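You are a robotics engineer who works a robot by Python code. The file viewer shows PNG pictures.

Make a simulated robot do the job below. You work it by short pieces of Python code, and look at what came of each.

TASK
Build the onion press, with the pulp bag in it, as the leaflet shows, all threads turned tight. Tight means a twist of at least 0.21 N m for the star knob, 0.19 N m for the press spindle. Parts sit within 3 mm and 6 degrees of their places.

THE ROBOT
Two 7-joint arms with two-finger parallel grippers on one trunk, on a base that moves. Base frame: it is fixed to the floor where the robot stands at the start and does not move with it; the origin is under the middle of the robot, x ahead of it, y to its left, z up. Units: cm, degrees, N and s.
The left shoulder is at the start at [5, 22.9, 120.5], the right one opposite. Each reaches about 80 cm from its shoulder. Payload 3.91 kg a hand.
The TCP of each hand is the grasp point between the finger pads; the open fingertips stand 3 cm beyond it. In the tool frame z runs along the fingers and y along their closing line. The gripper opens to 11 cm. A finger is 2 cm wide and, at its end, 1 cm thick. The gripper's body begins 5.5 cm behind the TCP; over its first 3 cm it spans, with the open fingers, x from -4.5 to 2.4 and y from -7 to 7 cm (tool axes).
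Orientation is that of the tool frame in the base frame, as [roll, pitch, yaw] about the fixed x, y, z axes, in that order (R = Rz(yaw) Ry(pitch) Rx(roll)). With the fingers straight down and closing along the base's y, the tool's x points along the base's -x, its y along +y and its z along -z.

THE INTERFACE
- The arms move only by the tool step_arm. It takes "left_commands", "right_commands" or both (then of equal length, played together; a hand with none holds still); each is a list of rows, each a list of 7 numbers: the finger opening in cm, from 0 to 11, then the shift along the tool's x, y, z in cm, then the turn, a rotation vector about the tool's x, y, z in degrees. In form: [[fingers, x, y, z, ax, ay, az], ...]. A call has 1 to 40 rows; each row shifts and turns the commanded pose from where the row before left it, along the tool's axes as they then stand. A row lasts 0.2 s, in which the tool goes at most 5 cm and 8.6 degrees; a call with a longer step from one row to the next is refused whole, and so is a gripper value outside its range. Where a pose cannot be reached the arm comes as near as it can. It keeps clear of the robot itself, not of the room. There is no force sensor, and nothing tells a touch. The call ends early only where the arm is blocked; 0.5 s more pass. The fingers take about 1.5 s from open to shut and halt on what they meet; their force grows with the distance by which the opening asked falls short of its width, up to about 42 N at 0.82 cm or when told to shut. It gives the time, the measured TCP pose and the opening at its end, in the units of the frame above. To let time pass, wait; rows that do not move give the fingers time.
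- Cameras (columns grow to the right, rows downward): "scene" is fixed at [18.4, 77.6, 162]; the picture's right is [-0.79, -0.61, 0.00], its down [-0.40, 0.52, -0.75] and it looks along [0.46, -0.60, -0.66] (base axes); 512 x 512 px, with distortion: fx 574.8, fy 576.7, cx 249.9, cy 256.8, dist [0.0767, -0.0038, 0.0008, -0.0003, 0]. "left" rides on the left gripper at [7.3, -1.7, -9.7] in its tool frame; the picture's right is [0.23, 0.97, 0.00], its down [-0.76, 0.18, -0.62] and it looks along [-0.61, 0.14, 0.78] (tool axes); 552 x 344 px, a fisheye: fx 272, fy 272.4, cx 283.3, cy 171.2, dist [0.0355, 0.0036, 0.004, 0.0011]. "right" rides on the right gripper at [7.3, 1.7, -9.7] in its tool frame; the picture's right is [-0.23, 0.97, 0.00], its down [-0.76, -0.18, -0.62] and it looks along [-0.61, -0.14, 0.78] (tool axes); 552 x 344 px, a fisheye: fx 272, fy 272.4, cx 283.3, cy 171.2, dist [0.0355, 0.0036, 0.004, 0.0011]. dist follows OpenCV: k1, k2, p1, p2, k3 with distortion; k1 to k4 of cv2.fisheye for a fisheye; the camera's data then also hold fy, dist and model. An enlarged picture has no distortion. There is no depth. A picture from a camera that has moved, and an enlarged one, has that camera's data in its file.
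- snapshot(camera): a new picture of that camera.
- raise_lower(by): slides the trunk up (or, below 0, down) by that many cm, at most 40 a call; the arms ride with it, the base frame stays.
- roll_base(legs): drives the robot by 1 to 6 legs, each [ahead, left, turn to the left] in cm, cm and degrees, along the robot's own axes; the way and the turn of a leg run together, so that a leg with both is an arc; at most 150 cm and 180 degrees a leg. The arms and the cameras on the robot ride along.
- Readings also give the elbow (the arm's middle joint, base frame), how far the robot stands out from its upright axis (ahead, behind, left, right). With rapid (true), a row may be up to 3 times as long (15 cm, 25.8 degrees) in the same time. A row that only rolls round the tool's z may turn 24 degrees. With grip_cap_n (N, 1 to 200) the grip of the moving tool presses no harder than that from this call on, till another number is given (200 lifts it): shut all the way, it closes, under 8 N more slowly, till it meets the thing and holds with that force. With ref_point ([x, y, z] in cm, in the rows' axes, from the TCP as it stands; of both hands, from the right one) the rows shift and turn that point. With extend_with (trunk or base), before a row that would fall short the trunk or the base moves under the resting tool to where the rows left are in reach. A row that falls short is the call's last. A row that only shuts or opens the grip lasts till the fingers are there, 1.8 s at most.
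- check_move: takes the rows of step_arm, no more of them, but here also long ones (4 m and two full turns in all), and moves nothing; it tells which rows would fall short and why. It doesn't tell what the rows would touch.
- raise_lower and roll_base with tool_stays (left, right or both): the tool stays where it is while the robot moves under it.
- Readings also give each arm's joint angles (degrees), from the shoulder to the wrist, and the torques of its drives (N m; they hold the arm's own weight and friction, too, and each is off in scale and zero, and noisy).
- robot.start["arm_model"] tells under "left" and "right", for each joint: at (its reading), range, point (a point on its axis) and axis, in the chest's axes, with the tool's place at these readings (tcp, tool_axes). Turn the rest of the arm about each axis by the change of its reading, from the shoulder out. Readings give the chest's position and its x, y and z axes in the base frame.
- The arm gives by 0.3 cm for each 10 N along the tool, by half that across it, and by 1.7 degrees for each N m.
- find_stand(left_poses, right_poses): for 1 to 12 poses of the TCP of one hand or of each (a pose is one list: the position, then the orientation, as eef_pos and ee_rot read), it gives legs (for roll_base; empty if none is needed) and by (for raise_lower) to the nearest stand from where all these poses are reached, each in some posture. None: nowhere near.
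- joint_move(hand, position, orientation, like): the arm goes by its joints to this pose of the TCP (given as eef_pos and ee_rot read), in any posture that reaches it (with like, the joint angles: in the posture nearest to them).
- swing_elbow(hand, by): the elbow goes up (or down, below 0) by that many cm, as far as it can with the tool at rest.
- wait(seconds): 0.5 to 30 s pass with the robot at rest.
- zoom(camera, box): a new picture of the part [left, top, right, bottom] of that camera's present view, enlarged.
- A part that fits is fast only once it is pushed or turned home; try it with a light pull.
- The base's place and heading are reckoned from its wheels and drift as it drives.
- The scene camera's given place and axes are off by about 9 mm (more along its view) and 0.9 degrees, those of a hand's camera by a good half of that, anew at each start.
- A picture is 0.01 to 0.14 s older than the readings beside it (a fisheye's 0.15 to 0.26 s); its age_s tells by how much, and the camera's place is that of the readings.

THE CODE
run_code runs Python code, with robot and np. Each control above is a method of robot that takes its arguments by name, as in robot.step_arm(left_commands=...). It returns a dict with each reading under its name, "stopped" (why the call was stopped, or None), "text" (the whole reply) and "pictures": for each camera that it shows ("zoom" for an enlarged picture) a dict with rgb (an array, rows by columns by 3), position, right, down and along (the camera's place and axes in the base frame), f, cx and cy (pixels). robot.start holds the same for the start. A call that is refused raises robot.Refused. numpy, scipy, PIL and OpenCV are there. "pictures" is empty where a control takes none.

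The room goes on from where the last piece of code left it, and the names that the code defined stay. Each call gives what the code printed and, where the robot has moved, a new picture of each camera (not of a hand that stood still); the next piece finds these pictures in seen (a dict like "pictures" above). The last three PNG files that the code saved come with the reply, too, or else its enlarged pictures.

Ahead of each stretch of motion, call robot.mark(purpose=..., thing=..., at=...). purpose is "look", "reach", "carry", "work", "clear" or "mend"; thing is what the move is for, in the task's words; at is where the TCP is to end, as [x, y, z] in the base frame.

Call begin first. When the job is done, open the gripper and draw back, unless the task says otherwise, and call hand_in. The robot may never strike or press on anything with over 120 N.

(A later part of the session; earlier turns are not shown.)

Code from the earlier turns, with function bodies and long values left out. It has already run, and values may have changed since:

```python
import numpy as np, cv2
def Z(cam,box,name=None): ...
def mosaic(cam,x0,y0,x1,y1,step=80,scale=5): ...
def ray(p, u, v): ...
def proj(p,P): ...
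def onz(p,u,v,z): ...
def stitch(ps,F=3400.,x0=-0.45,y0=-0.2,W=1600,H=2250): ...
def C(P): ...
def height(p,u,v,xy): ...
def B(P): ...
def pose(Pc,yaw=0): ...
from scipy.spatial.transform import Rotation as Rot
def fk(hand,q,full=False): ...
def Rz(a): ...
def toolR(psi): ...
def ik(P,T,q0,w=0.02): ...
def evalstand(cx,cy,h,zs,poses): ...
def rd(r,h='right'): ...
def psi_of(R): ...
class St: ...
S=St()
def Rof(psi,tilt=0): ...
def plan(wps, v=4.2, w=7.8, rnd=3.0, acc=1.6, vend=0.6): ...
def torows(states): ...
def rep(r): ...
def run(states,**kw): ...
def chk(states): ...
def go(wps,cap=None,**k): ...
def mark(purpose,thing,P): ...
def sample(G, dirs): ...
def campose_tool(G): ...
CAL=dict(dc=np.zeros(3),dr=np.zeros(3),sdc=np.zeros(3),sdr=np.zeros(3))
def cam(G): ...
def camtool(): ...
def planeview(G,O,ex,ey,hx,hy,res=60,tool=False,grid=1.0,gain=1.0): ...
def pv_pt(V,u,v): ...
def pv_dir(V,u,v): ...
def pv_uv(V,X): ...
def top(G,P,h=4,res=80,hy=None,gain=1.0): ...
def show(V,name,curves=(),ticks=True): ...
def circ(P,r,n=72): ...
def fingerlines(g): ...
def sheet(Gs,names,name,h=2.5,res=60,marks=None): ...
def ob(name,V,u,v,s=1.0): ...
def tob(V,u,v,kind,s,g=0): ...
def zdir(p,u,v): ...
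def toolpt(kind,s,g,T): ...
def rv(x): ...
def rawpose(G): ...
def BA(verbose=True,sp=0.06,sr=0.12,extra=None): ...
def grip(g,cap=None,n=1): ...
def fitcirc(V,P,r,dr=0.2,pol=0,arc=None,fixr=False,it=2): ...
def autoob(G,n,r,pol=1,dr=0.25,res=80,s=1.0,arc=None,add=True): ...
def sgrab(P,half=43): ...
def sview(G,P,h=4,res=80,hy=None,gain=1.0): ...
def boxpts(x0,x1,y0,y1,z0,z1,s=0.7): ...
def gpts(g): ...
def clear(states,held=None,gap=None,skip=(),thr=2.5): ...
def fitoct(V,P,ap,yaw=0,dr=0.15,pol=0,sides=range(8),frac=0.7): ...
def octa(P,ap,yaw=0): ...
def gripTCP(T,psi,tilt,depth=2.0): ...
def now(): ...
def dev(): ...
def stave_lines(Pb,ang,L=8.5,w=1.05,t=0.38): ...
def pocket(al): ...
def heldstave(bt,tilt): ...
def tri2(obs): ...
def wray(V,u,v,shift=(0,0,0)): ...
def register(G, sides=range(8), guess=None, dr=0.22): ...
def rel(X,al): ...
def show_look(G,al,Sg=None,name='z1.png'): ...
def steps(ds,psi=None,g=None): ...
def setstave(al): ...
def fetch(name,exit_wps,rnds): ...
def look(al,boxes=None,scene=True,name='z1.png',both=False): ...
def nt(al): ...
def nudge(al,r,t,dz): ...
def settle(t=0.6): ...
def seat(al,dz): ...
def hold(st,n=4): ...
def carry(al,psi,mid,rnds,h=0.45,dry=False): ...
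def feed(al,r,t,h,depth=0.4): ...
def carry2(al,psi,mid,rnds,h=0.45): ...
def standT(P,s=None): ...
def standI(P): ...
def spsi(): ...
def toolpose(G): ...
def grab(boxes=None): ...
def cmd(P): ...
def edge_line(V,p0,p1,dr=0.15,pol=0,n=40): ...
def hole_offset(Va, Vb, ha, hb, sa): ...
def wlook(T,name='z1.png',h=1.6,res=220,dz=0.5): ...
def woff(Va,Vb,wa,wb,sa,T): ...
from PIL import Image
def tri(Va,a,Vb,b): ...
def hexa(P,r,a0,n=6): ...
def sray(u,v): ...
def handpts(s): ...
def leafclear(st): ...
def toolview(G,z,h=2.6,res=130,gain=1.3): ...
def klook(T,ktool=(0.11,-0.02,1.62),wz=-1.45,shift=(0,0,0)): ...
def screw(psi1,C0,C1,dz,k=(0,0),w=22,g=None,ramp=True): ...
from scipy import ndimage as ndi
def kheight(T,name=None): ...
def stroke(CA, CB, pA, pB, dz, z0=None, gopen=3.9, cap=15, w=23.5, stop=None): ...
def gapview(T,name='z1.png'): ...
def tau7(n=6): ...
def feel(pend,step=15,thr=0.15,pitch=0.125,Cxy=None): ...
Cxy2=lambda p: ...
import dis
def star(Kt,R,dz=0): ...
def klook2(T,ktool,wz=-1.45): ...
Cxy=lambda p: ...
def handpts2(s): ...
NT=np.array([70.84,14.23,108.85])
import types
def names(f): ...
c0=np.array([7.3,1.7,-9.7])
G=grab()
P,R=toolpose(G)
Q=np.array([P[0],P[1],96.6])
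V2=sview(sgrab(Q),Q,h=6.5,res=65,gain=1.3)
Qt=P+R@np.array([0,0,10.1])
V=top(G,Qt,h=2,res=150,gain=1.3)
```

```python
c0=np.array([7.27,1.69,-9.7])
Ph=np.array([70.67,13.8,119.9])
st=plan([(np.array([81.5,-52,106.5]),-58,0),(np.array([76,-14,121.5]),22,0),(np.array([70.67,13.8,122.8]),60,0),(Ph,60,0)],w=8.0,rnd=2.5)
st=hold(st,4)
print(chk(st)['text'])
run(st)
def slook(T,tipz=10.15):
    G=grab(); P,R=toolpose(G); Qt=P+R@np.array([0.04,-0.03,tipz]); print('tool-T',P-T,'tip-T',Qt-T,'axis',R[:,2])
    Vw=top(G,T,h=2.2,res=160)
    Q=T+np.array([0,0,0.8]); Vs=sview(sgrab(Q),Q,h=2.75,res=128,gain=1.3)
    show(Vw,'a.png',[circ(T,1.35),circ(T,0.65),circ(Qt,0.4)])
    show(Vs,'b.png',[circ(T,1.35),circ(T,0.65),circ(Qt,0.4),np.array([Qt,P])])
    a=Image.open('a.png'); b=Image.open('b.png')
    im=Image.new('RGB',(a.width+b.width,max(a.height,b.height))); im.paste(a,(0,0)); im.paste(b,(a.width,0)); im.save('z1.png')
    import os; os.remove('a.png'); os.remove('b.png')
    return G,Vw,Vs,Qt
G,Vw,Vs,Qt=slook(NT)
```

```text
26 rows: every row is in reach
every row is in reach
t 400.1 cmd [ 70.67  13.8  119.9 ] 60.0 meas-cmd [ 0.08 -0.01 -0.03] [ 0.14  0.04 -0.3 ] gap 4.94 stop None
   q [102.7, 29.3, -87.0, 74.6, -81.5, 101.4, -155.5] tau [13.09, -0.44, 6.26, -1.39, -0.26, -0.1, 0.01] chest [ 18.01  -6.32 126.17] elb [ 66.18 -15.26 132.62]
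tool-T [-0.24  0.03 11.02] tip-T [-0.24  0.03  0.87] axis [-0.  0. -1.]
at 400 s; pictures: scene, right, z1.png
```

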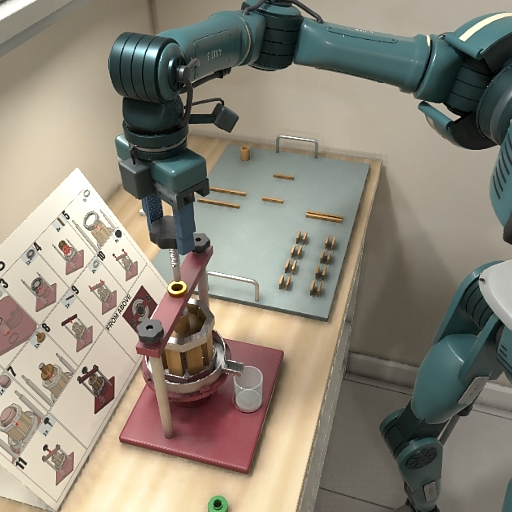

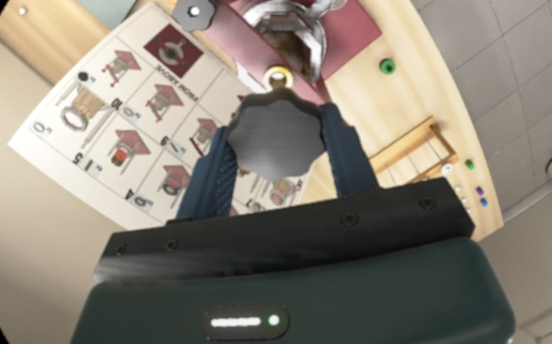

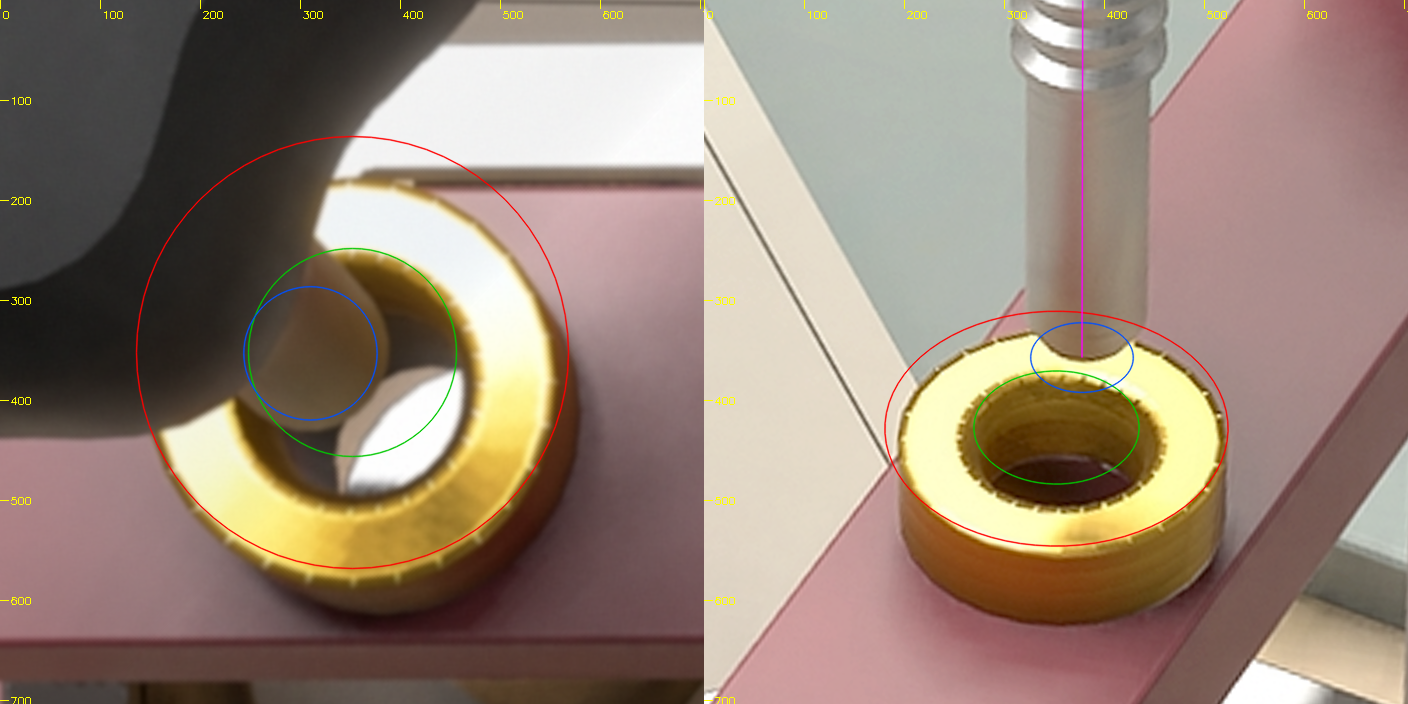

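```python
n=tri(Vw,(352,382),Vs,(358,443)); t=tri(Vw,(309,350),Vs,(383,316)); print(n,t,t[0]-n[0])
```

```text
(array([ 70.72,  14.27, 108.73]), 0.08233770409856059) (array([ 70.56,  14.18, 110.09]), 0.07330125920628018) [-0.17 -0.09  1.35]
at 400 s; pictures: none, as the robot has not moved
```

```python
st=np.array([[70.78,13.86,119.55,60,0,0],[70.82,13.88,119.1,60,0,0],[70.82,13.88,118.7,60,0,0],[70.82,13.88,118.2,60,0,0],[70.82,13.88,117.5,60,0,0],[70.82,13.88,116.8,60,0,0],[70.82,13.88,116.35,60,0,0]])
run(hold(st,2))
NT=np.array([70.8,14.25,108.75])
G,Vw,Vs,Qt=slook(NT)
```

```text
t 402.4 cmd [ 70.82  13.88 116.35] 60.0 meas-cmd [ 0.06  0.09 -0.06] [ 0.27  0.07 -0.4 ] gap 4.94 stop None
   q [99.4, 29.9, -88.2, 76.5, -83.5, 98.1, -154.7] tau [13.17, -0.83, 6.91, -1.16, 0.06, -0.39, -0.04] chest [ 18.02  -6.34 126.17] elb [ 66.3  -15.4  130.86]
tool-T [-0.05  0.13  7.63] tip-T [-0.03  0.12 -2.52] axis [ 0.  0. -1.]
at 402 s; pictures: scene, right, z1.png
```

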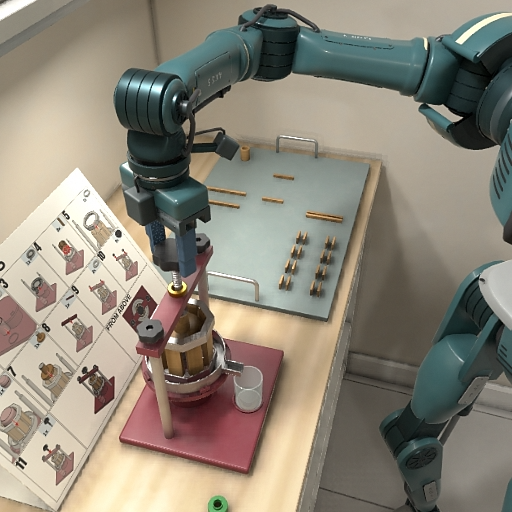

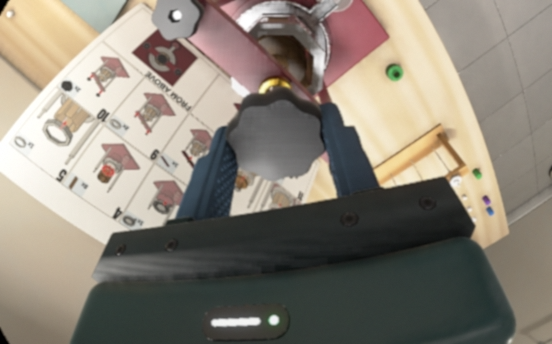

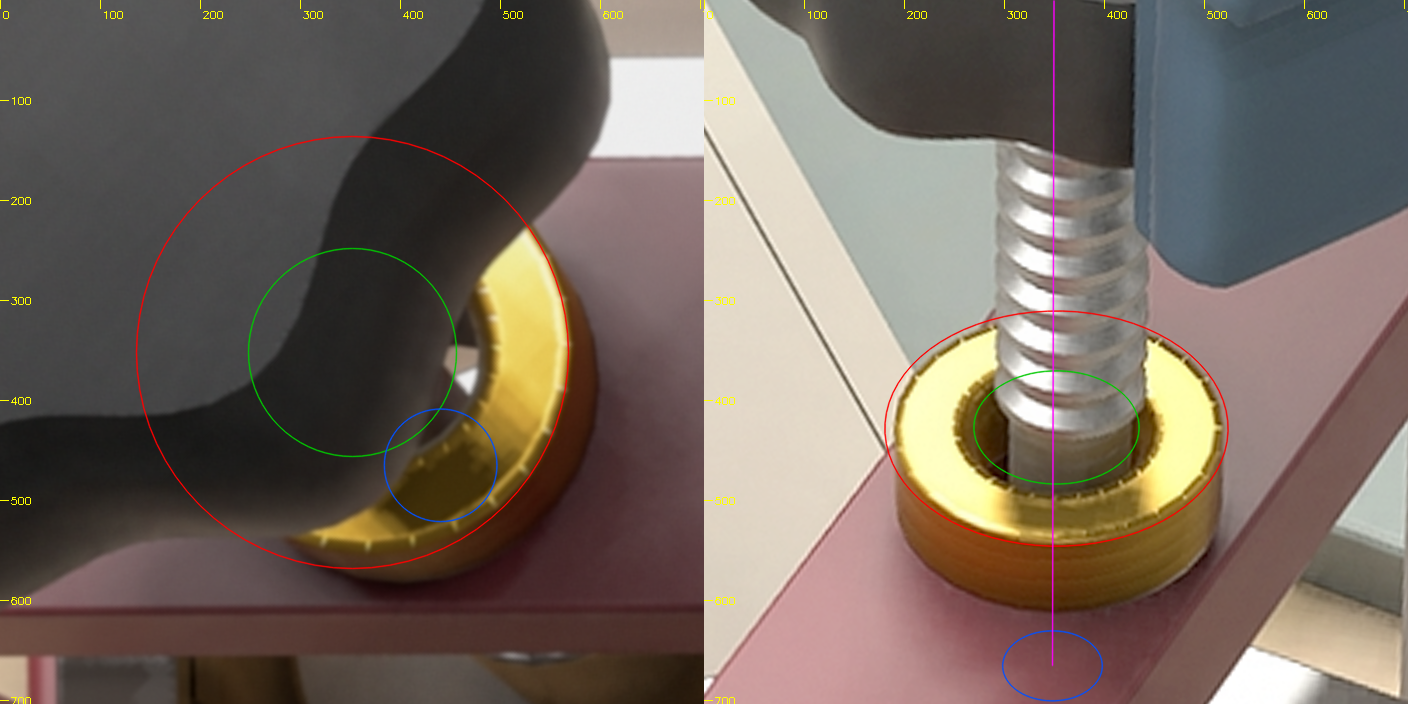

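```python
for i in range(4):
    z=S.P[2]-(0.45 if i==0 else 0.25)
    st=np.array([[70.89,13.9,(S.P[2]+z)/2,60,0,0],[70.89,13.9,z,60,0,0]])
    run(hold(st,1))
    dz=S.r['right_eef_pos'][2]-z
    if S.r['right_joint torques'][0]<12.0 or dz>0.08: break
G,Vw,Vs,Qt=slook(NT)
```

```text
t 403.3 cmd [ 70.89  13.9  115.9 ] 60.0 meas-cmd [ 0.01  0.05 -0.03] [-0.01 -0.22 -0.4 ] gap 4.95 stop None
   q [99.0, 29.9, -88.4, 76.5, -83.9, 97.8, -154.7] tau [13.08, -1.52, 8.04, -0.26, 0.6, -0.94, -0.02] chest [ 18.24  -6.37 126.17] elb [ 66.09 -15.47 130.72]
t 403.9 cmd [ 70.89  13.9  115.65] 60.0 meas-cmd [0.01 0.05 0.22] [-0.05 -0.09 -0.4 ] gap 4.93 stop None
   q [99.0, 29.8, -88.4, 76.2, -83.9, 97.7, -155.0] tau [12.11, -1.76, 6.69, -0.46, 0.16, -1.07, 0.02] chest [ 18.09  -6.39 126.25] elb [ 66.12 -15.46 130.56]
tool-T [0.02 0.22 7.16] tip-T [ 0.05  0.17 -2.99] axis [ 0. -0. -1.]
at 404 s; pictures: scene, right, z1.png
```

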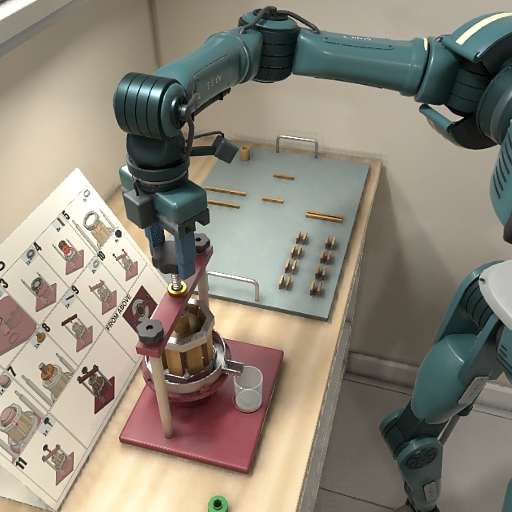

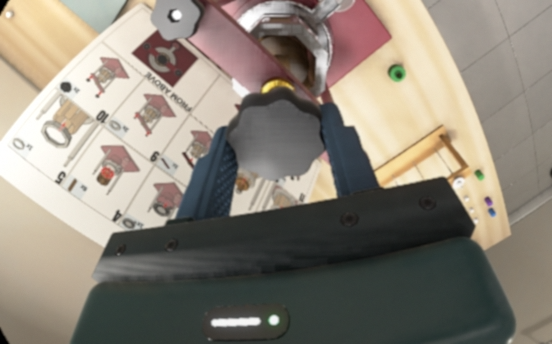

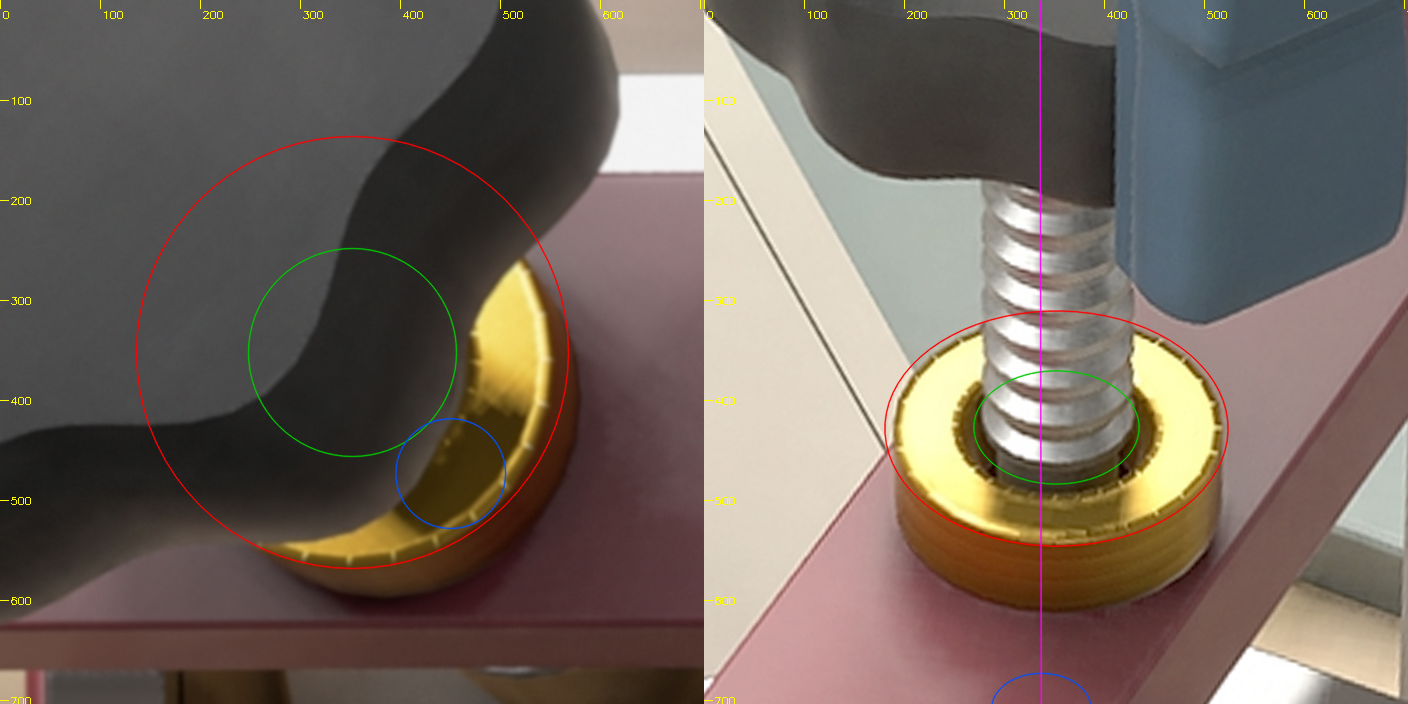

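```python
AM=robot.start['arm_model']['right']
def jac_(r):
    q=np.radians(np.array(r['right_joint angles'])-np.array(AM['at']))
    pts=[np.array(x,float) for x in AM['point']]; ax=[np.array(x,float) for x in AM['axis']]; tcp=np.array(AM['tcp'],float)
    for i in range(7):
        Rm=Rot.from_rotvec(ax[i]/np.linalg.norm(ax[i])*q[i]).as_matrix()
        for j in range(i+1,7): pts[j]=pts[i]+Rm@(pts[j]-pts[i]); ax[j]=Rm@ax[j]
        tcp=pts[i]+Rm@(tcp-pts[i])
    Mc=np.array(r['chest axes']).T; oc=np.array(r['chest position'])
    return [C(oc+Mc@x) for x in pts],[C(Mc@x) for x in ax],C(oc+Mc@tcp)
def force_(r,base,depth=6):
    pts,ax,tcp=jac_(r); Pp=tcp-np.array([0,0,depth])
    J=np.array([np.cross(a,(Pp-x)/100) for a,x in zip(ax,pts)])
    d=np.array(r['right_joint torques'])-np.array(base); w=1/np.array([.3,.4,.25,.3,.05,.06,1])
    return np.linalg.lstsq(J*w[:,None],d*w,rcond=None)[0]   # force exerted by the hand
print(jac_(S.r)[2],C(np.array(S.r['right_eef_pos'])))
TB=[13.1,-0.45,6.26,-1.39,-0.26,-0.1,0]
print(force_(S.r,TB))
```

```text
[ 71.    13.94 115.94] [ 70.9   13.95 115.87]
[-1.35  4.   -2.2 ]
at 404 s; pictures: none, as the robot has not moved
```

```python
mark('work','press spindle',np.array([70.9,13.8,114.2]))
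st=screw(-75,(70.9,13.85),(70.9,13.8),-0.15,w=20)
run(hold(st,1))
print(force_(S.r,TB))
def sheight(name='z1.png'):
    Q=NT+np.array([0,0,2.5]); Vs=sview(sgrab(Q),Q,h=5,res=80,gain=1.3)
    show(Vs,name,[circ(NT,1.28),np.array([NT,NT+[0,0,8]])]); return Vs
Vs=sheight()
```

```text
t 405.9 cmd [ 70.9  13.8 115.5] -75.0 meas-cmd [ 0.04 -0.1   0.26] [-0.1  -0.03 -0.1 ] gap 4.93 stop None
   q [103.3, 30.1, -95.0, 76.6, -79.2, 94.6, -20.8] tau [11.37, -2.33, 6.6, -1.83, -0.24, -1.97, 0.09] chest [ 17.94  -6.4  125.92] elb [ 65.82 -15.95 131.9 ]
[ 0.76  7.43 -4.79]
at 406 s; pictures: scene, right, z1.png
```

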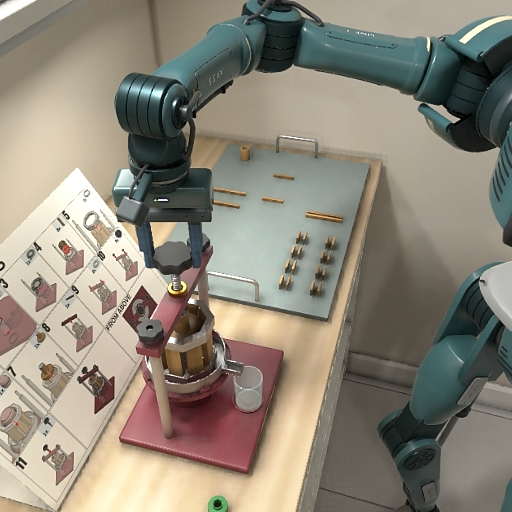

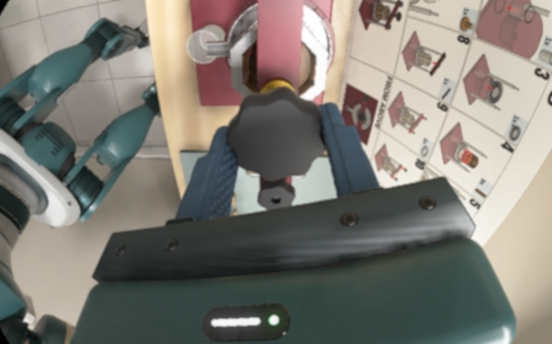

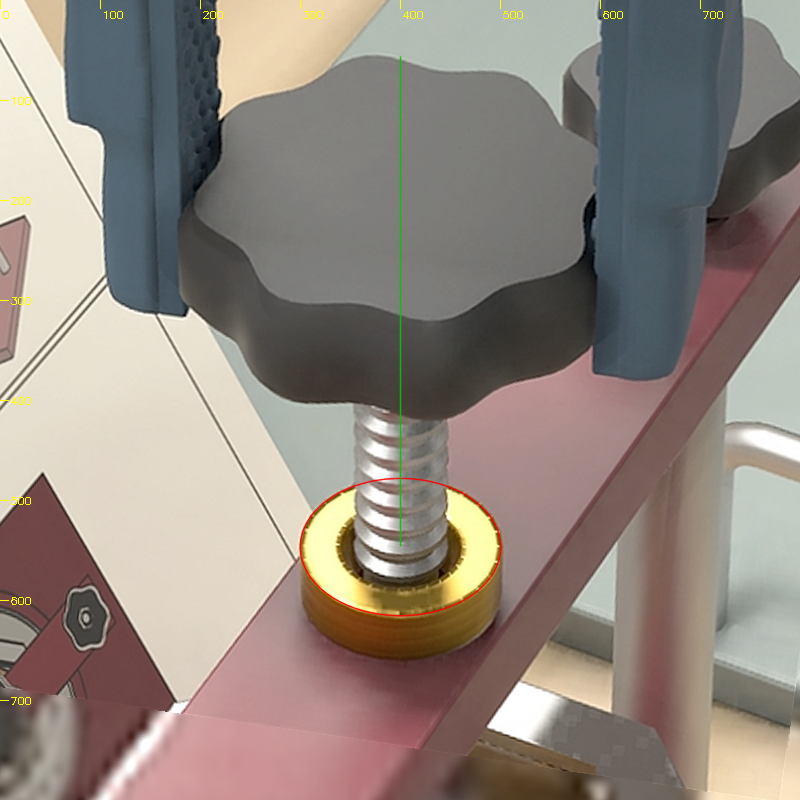

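```python
st=screw(-255,(70.89,13.68),(70.89,13.72),-0.1,w=22)
run(hold(st,1))
print(force_(S.r,TB))
Vs=sheight()
```

```text
t 408.4 cmd [ 70.89  13.72 115.4 ] -255.0 meas-cmd [-0.08  0.2   0.18] [0.07 0.12 0.2 ] gap 4.93 stop None
   q [108.8, 29.1, -105.0, 76.8, -72.7, 88.4, 157.9] tau [12.0, 0.02, 4.79, -2.87, -0.51, 0.13, 0.07] chest [ 17.96  -6.35 126.23] elb [ 65.08 -15.8  135.12]
[ 1.09 -1.07 -2.42]
at 408 s; pictures: scene, right, z1.png
```

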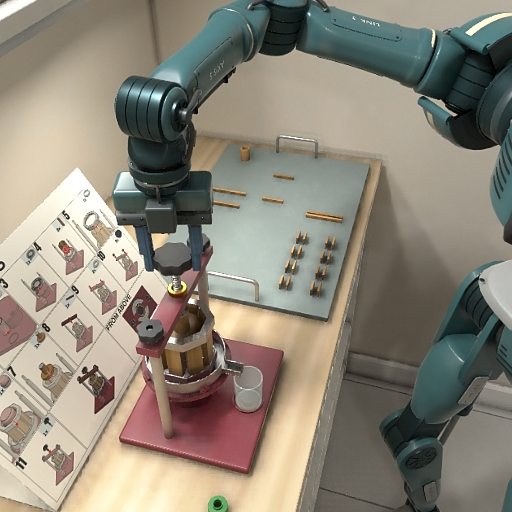

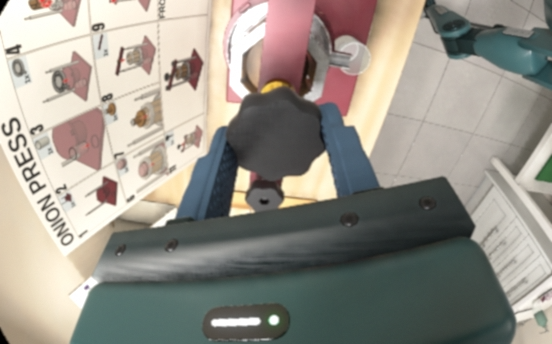

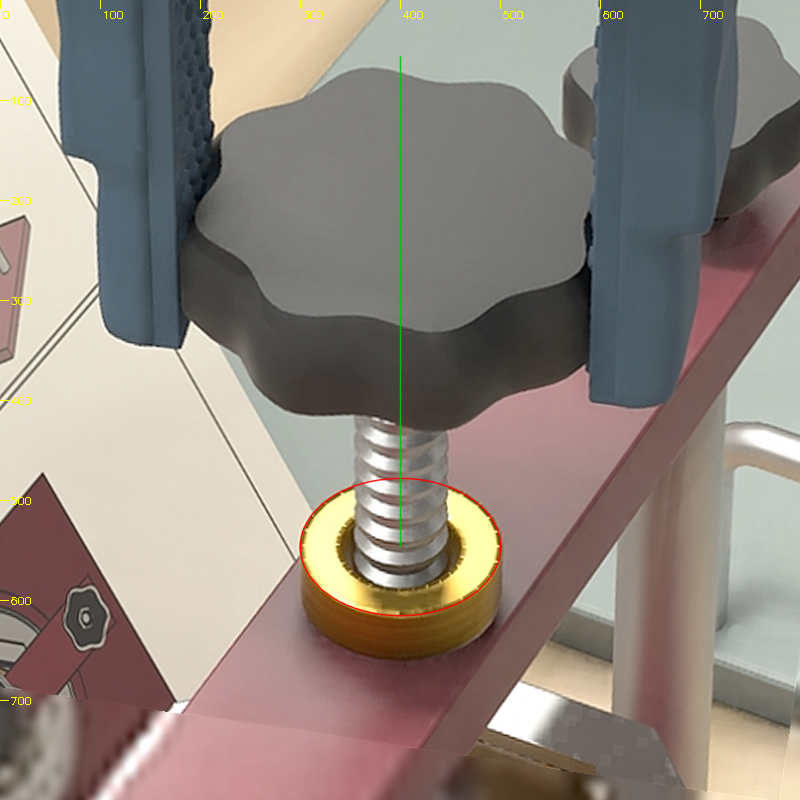

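```python
def stop_h(Vs):
    g=ndi.gaussian_filter(Vs['rgb'].astype(float).mean(2),1.5)
    col=g[:,425:445].mean(1); d=np.diff(col); v=230+np.argmin(d[230:460])   # front top edge of the knob
    return v
print(stop_h(Vs))
CA=(70.88,13.72); CB=(70.87,13.75)
for i in range(2):
    st=stroke(CA,CB,60,-255,-0.35,z0=115.55 if i==0 else None,gopen=6.1)
    run(st,grip_cap_n=15)
    Vs=sheight(); print(stop_h(Vs),force_(S.r,TB))
    if abs(S.r['right_joint torques'][6])>0.14: break
r=robot.zoom(camera='left',box=[10,130,110,215]); Image.fromarray(r['pictures']['zoom']['rgb']).save('z2.png')
Q=NT-np.array([0,0,4]); show(sview(sgrab(Q),Q,h=5,res=80,gain=1.3),'z3.png')
```

```text
331
t 417.1 cmd [ 70.87  13.75 115.2 ] -255.0 meas-cmd [ 0.01 -0.04  0.14] [ 0.19  0.05 -0.4 ] gap 4.96 stop None
   q [108.8, 29.4, -105.3, 77.1, -72.8, 88.0, 158.4] tau [13.44, -0.51, 6.53, -2.46, -0.45, -0.86, 0.06] chest [ 18.08  -6.31 126.1 ] elb [ 65.26 -15.91 134.52]
354 [ 1.27  2.85 -0.36]
t 425.6 cmd [ 70.87  13.75 114.85] -255.0 meas-cmd [ 0.05  0.16 -0.03] [-0.   0.  -0.4] gap 4.96 stop None
   q [108.0, 29.4, -104.7, 77.2, -73.5, 88.1, 158.5] tau [13.66, -0.16, 5.78, -2.9, -0.75, -0.4, 0.08] chest [ 18.09  -6.29 126.14] elb [ 65.33 -15.74 134.37]
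375 [ 2.23  0.9  -0.12]
at 426 s; pictures: scene, right, z1.png, z2.png, z3.png
```

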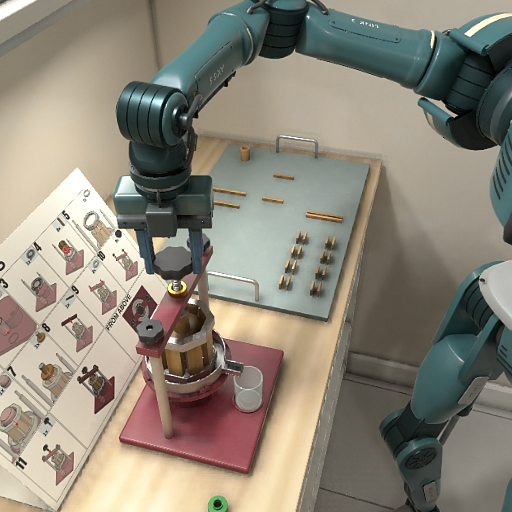

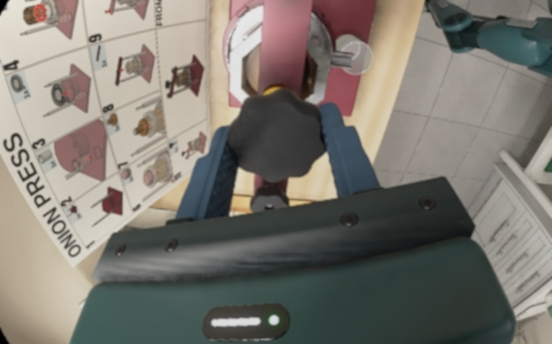

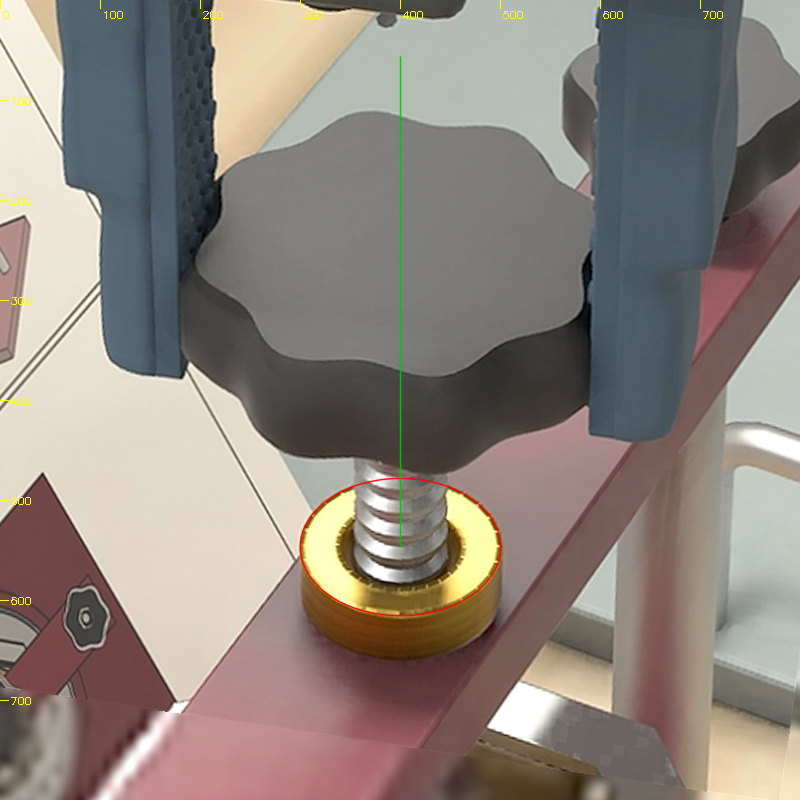

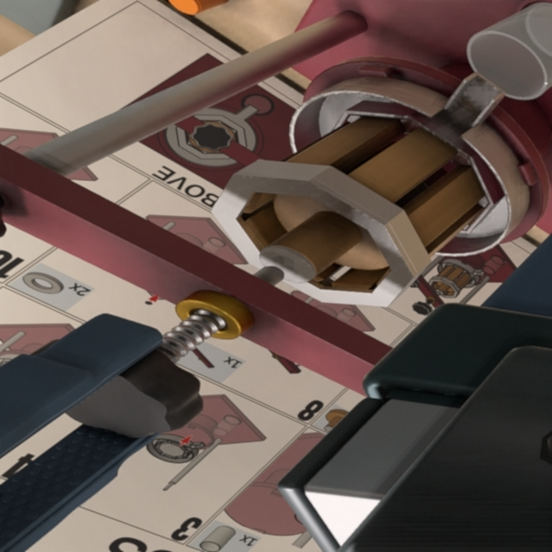

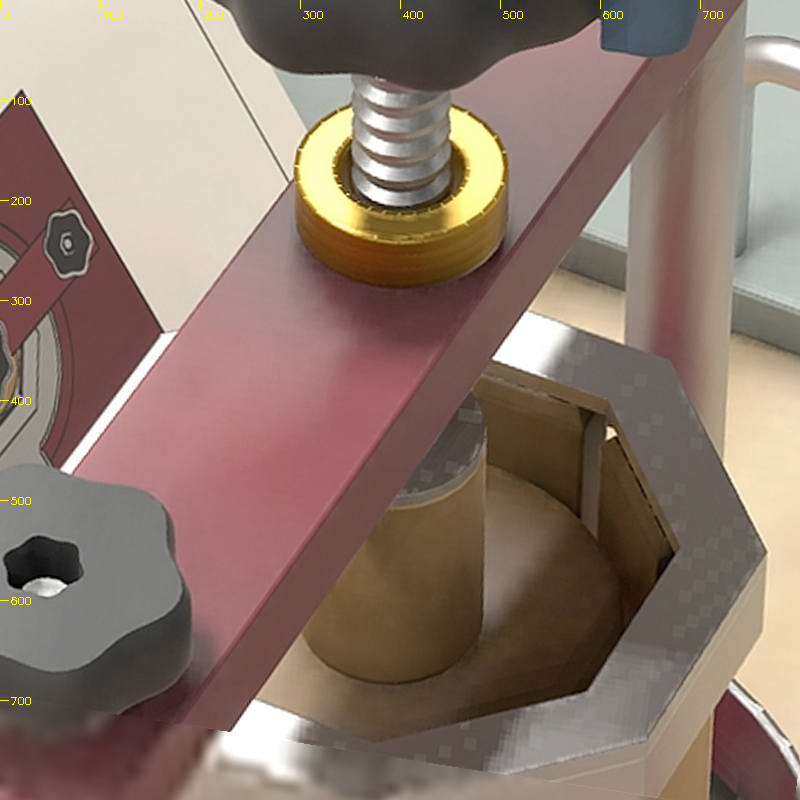

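```python
def lzoom(name='z2.png'):
    r=robot.zoom(camera='left',box=[45,166,75,191]); pz=r['pictures']['zoom']
    Image.fromarray(pz['rgb']).resize((900,int(900*pz['rgb'].shape[0]/pz['rgb'].shape[1]))).save(name); return pz
pz=lzoom(); print(pz['rgb'].shape,pz['f'],C(np.array(pz['position'])))
o_,d_=wray(Vs,400,243); print(o_+d_*((NT[:2]-o_[:2])@d_[:2])/(d_[:2]@d_[:2]))
```

```text
(552, 552, 3) 2059.2 [ 22.2   21.9  135.69]
[ 70.8   14.25 113.83]
at 426 s; pictures: z2.png
```

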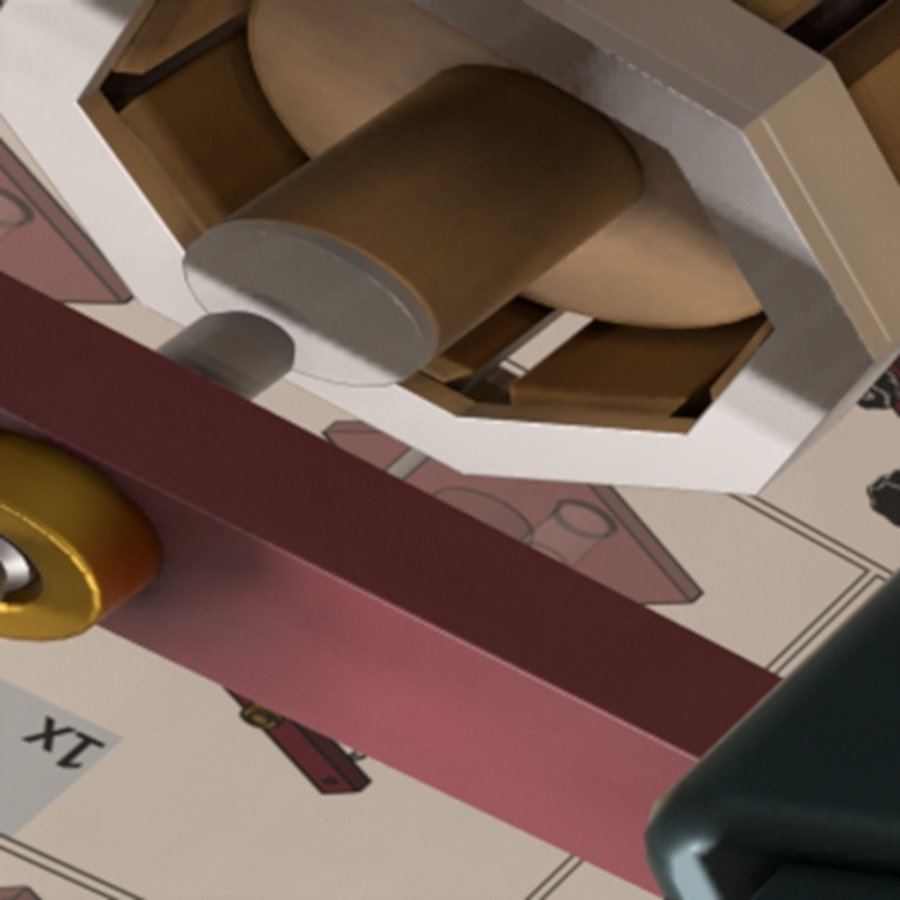

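```python
CA=(70.85,13.72); CB=(70.84,13.73)
st=stroke(CA,CB,60,-255,-0.35,gopen=6.1)
run(st,grip_cap_n=15)
Vs=sheight(); print(stop_h(Vs),force_(S.r,TB))
pz=lzoom()
```

```text
t 434.2 cmd [ 70.84  13.73 114.5 ] -255.0 meas-cmd [ 0.04  0.15 -0.01] [ 0.1   0.03 -0.3 ] gap 4.96 stop None
   q [106.8, 29.7, -103.7, 77.5, -74.6, 88.1, 158.8] tau [13.58, -0.23, 6.38, -3.09, -0.54, -0.33, 0.03] chest [ 18.17  -6.25 126.45] elb [ 65.54 -15.44 134.09]
397 [1.38 0.77 0.62]
at 434 s; pictures: scene, right, z1.png, z2.png
```

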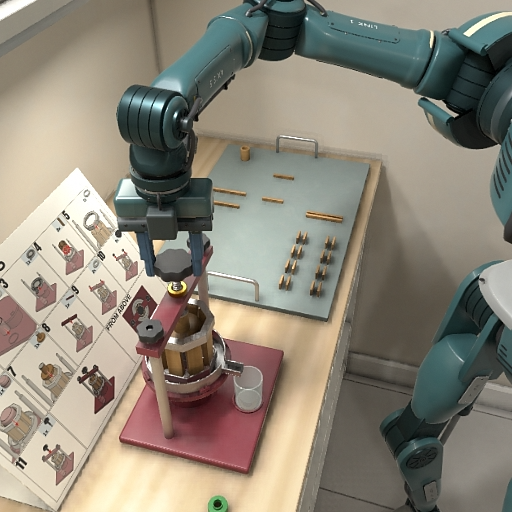

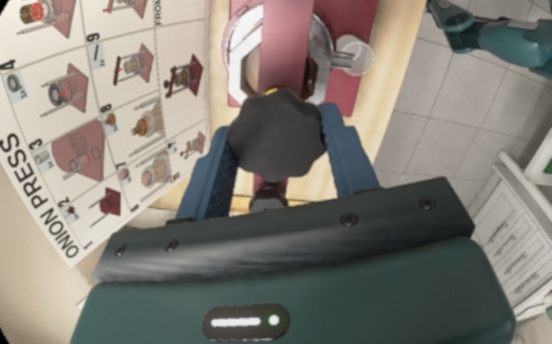

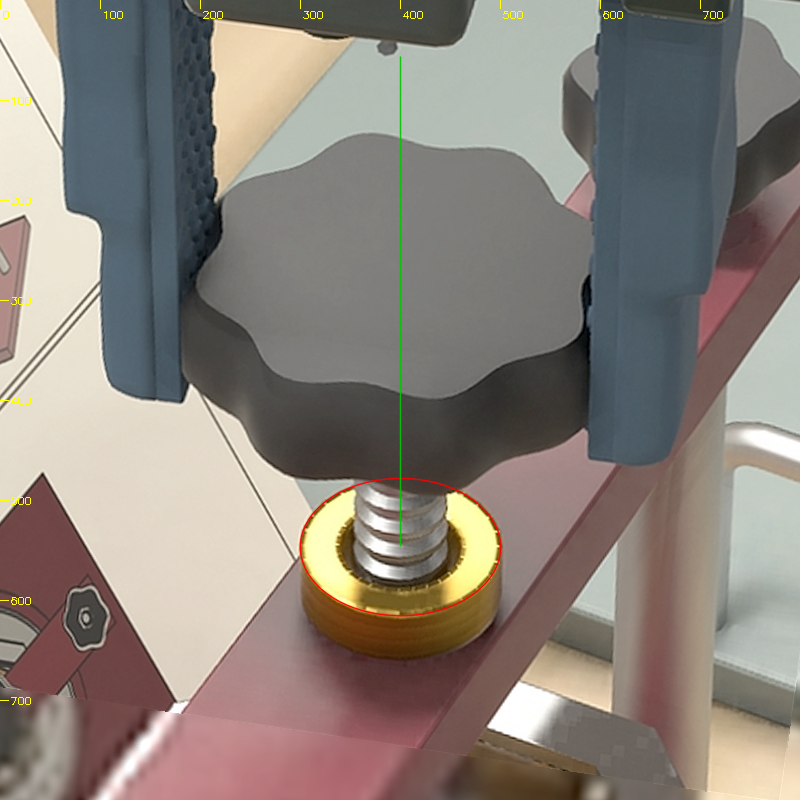

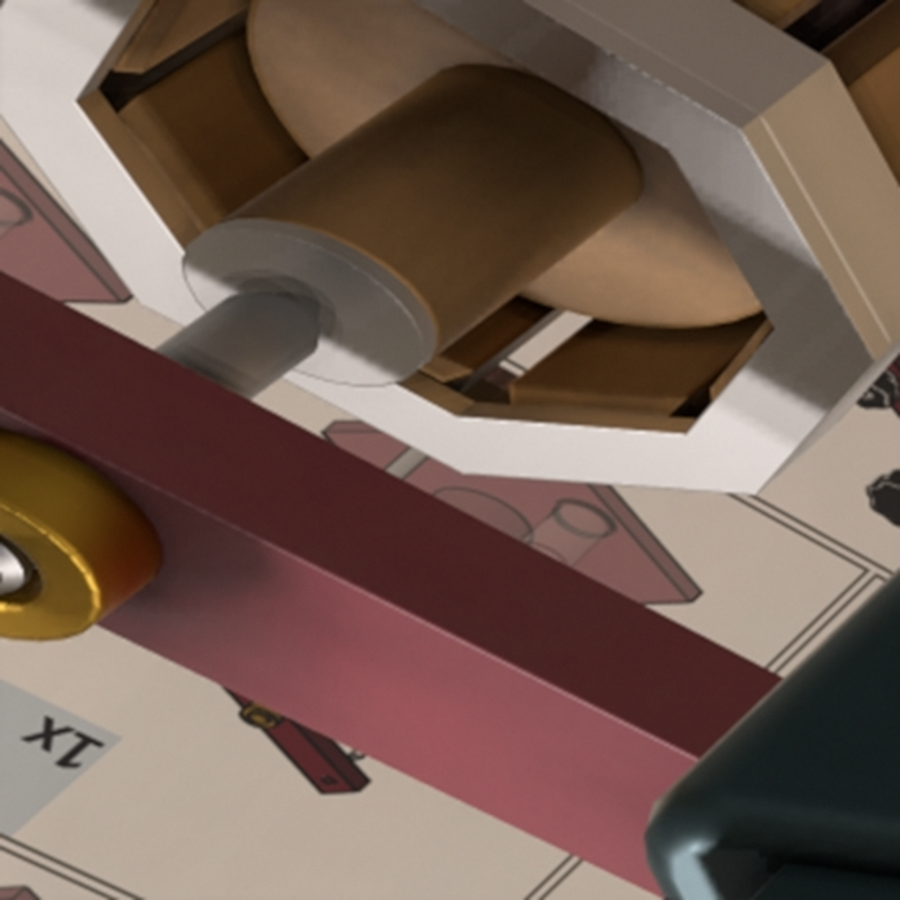

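```python
Cxy=lambda p: np.array(CA)+(np.array(CB)-np.array(CA))*np.clip((60-p)/315,0,1.1)
st=stroke(CA,CB,60,-255,-0.35,gopen=6.1,stop=-45)
run(st,grip_cap_n=18)
if abs(S.r['right_joint torques'][6])<0.15:
    print(feel(-255,step=23.4,thr=0.15,pitch=0.4,Cxy=Cxy))
Vs=sheight(); print(stop_h(Vs),force_(S.r,TB))
pz=lzoom()
```

```text
t 440.7 cmd [ 70.85  13.72 114.38] -45.0 meas-cmd [ 0.08  0.12 -0.08] [0.21 0.07 0.1 ] gap 4.96 stop None
   q [99.6, 30.7, -92.4, 77.7, -82.4, 94.1, -50.2] tau [14.16, 0.84, 6.84, -2.77, -1.13, -0.16, 0.06] chest [ 18.15  -6.22 126.5 ] elb [ 66.22 -15.87 130.92]
t 441.2 cmd [ 70.85  13.72 114.36] -68.4 meas-cmd [ 0.09  0.13 -0.08] [ 0.04 -0.09 -0.1 ] gap 4.96 stop None
   q [100.8, 30.5, -94.3, 77.7, -81.2, 93.2, -26.8] tau [14.51, 0.12, 7.34, -2.37, -0.76, -0.39, 0.07] chest [ 18.18  -6.24 126.47] elb [ 66.29 -15.84 131.38]
t 442.0 cmd [ 70.85  13.72 114.33] -91.8 meas-cmd [ 0.09  0.12 -0.08] [-0.  -0.1  0. ] gap 4.96 stop None
   q [101.1, 30.5, -94.8, 77.6, -80.9, 92.9, -3.4] tau [14.16, -0.05, 6.92, -2.53, -0.72, -0.29, 0.08] chest [ 18.17  -6.24 126.48] elb [ 66.09 -15.82 131.39]
t 442.7 cmd [ 70.84  13.73 114.31] -115.2 meas-cmd [0.11 0.14 0.03] [-0.08 -0.18  0.4 ] gap 4.96 stop None
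   q [101.4, 30.4, -95.4, 77.6, -80.5, 92.6, 19.5] tau [13.04, 0.21, 6.4, -2.98, -0.68, -0.39, 0.4] chest [ 18.17  -6.24 126.47] elb [ 66.13 -15.8  131.56]
True
406 [ 1.92  0.98 -0.36]
at 443 s; pictures: scene, right, z1.png, z2.png
```

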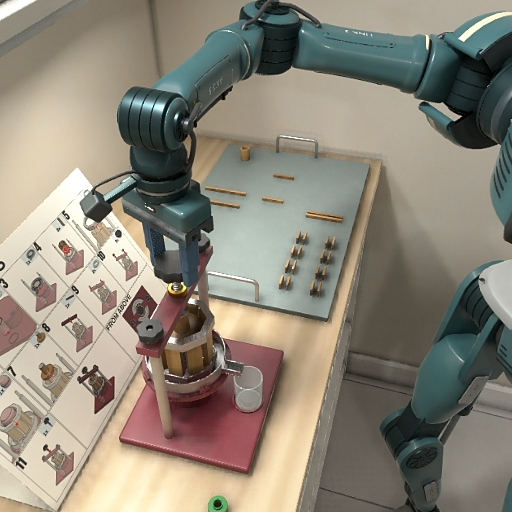

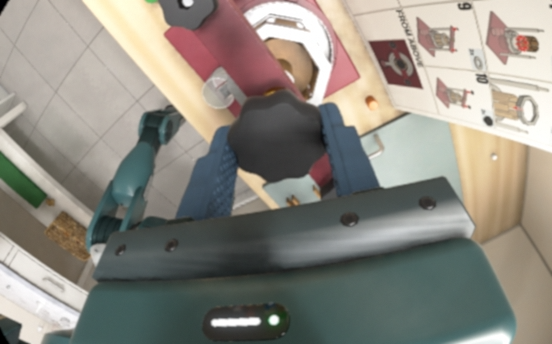

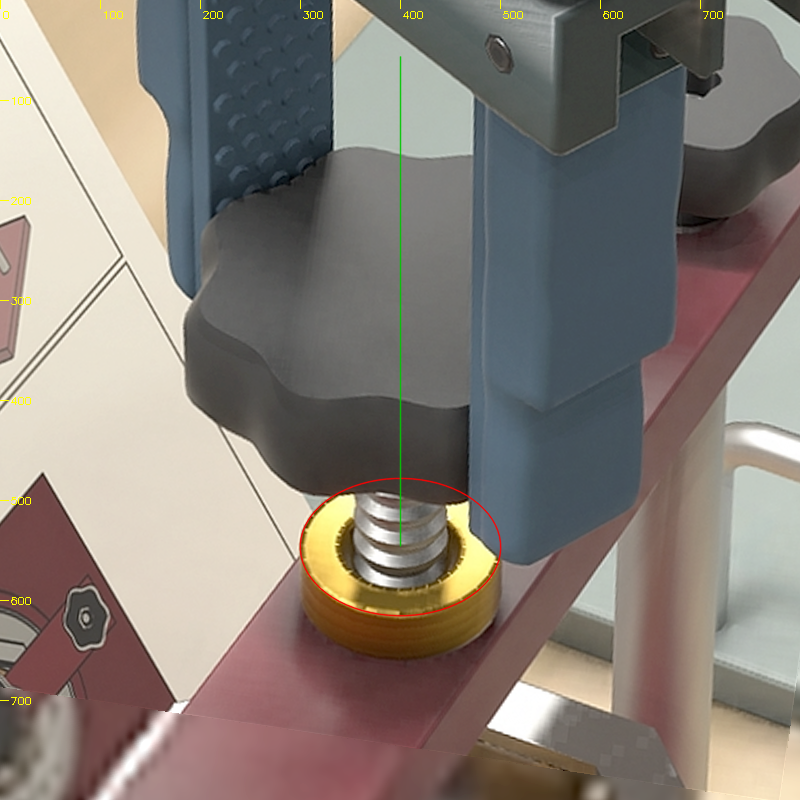

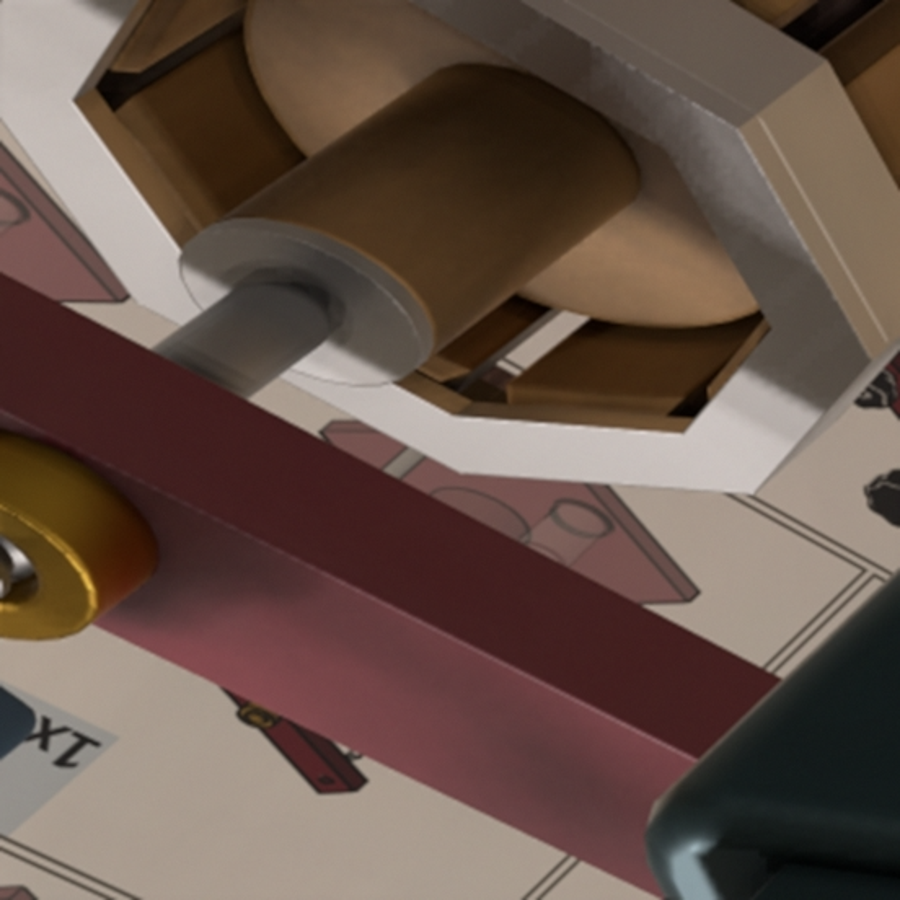

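```python
for i in range(2):
    r=robot.wait(seconds=0.5); print(r['right_joint torques'],r['right_ee_rot'],r['right_finger_gap'])
```

```text
[13.59, 0.29, 6.43, -2.88, -0.72, -0.37, 0.36] [179.8, 0.0, 86.2] 4.96
[13.29, 0.46, 6.61, -2.52, -0.73, -0.42, 0.3] [179.8, 0.0, 86.2] 4.96
at 444 s; pictures: scene
```

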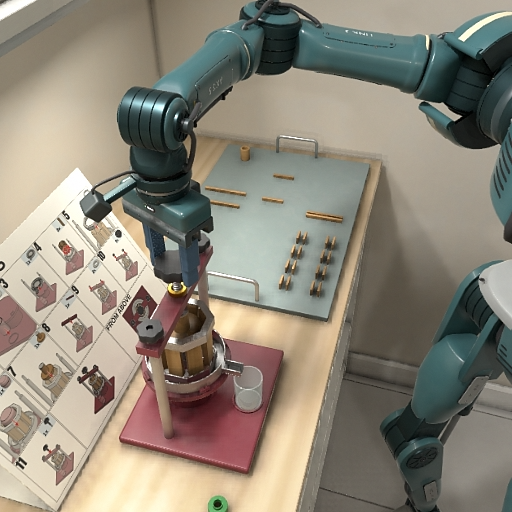

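```python
v=[]
for i in range(4):
    r=robot.wait(seconds=0.5); v.append(r['right_joint torques'][6])
print(v,r['right_joint angles'],r['right_ee_rot'])
```

```text
[0.34, 0.34, 0.35, 0.38] [101.4, 30.4, -95.4, 77.6, -80.5, 92.6, 19.5] [179.8, 0.0, 86.2]
at 446 s; pictures: scene
```

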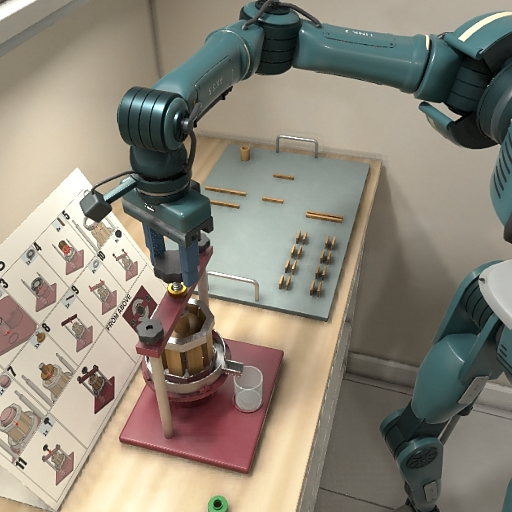

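```python
S.r=r
Pe=np.array([55.0,2.0,120.0])
mark('clear','press spindle',Pe)
st0=np.array([[S.P[0],S.P[1],S.P[2],S.psi,6.6,0]])
keep=(S.P.copy(),S.psi,S.g); S.g=6.6
st=plan([(np.array([S.P[0],S.P[1],120.0]),S.psi,8.0),(Pe,S.psi,11.0)],rnd=2.0)
S.P,S.psi,S.g=keep
st=hold(np.vstack([st0,st]),2)
print(np.round(st,2)); c=chk(st)['text']; print(c)
if 'every row is in reach' in c: run(st)
Q=np.array([69,14.3,99.5]); Gs=sgrab(Q,half=85)
r=robot.zoom(camera='scene',box=[110,225,300,480]); Image.fromarray(r['pictures']['zoom']['rgb']).resize((1000,1000)).save('z1.png')
r=robot.zoom(camera='scene',box=[130,230,230,360]); Image.fromarray(r['pictures']['zoom']['rgb']).resize((1000,1000)).save('z2.png')
r=robot.zoom(camera='left',box=[0,90,140,230]); Image.fromarray(r['pictures']['zoom']['rgb']).resize((1000,1000)).save('z3.png')
```

```text
[[  70.84   13.73  114.31 -115.2     6.6     0.  ]
 [  70.84   13.73  115.37 -115.2     6.86    0.  ]
 [  70.84   13.73  117.94 -115.2     7.49    0.  ]
 [  68.7    12.14  120.   -115.2     8.41    0.  ]
 [  65.5     9.77  120.   -115.2     9.01    0.  ]
 [  62.31    7.41  120.   -115.2     9.62    0.  ]
 [  59.11    5.04  120.   -115.2    10.22    0.  ]
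 [  56.83    3.35  120.   -115.2    10.65    0.  ]
 [  55.46    2.34  120.   -115.2    10.91    0.  ]
 [  55.      2.    120.   -115.2    11.      0.  ]
 [  55.      2.    120.   -115.2    11.      0.  ]
 [  55.      2.    120.   -115.2    11.      0.  ]]
12 rows: every row is in reach
every row is in reach
t 448.7 cmd [ 55.   2. 120.] -115.2 meas-cmd [ 0.14  0.12 -0.08] [ 0.44  0.23 -0.2 ] gap 10.99 stop None
   q [113.5, 47.9, -90.1, 122.5, -67.3, 95.5, 48.9] tau [8.29, -1.15, 5.59, -2.99, -0.19, -0.1, -0.06] chest [ 18.12  -6.23 126.2 ] elb [ 65.27 -26.04 135.04]
at 449 s; pictures: scene, right, z1.png, z2.png, z3.png
```

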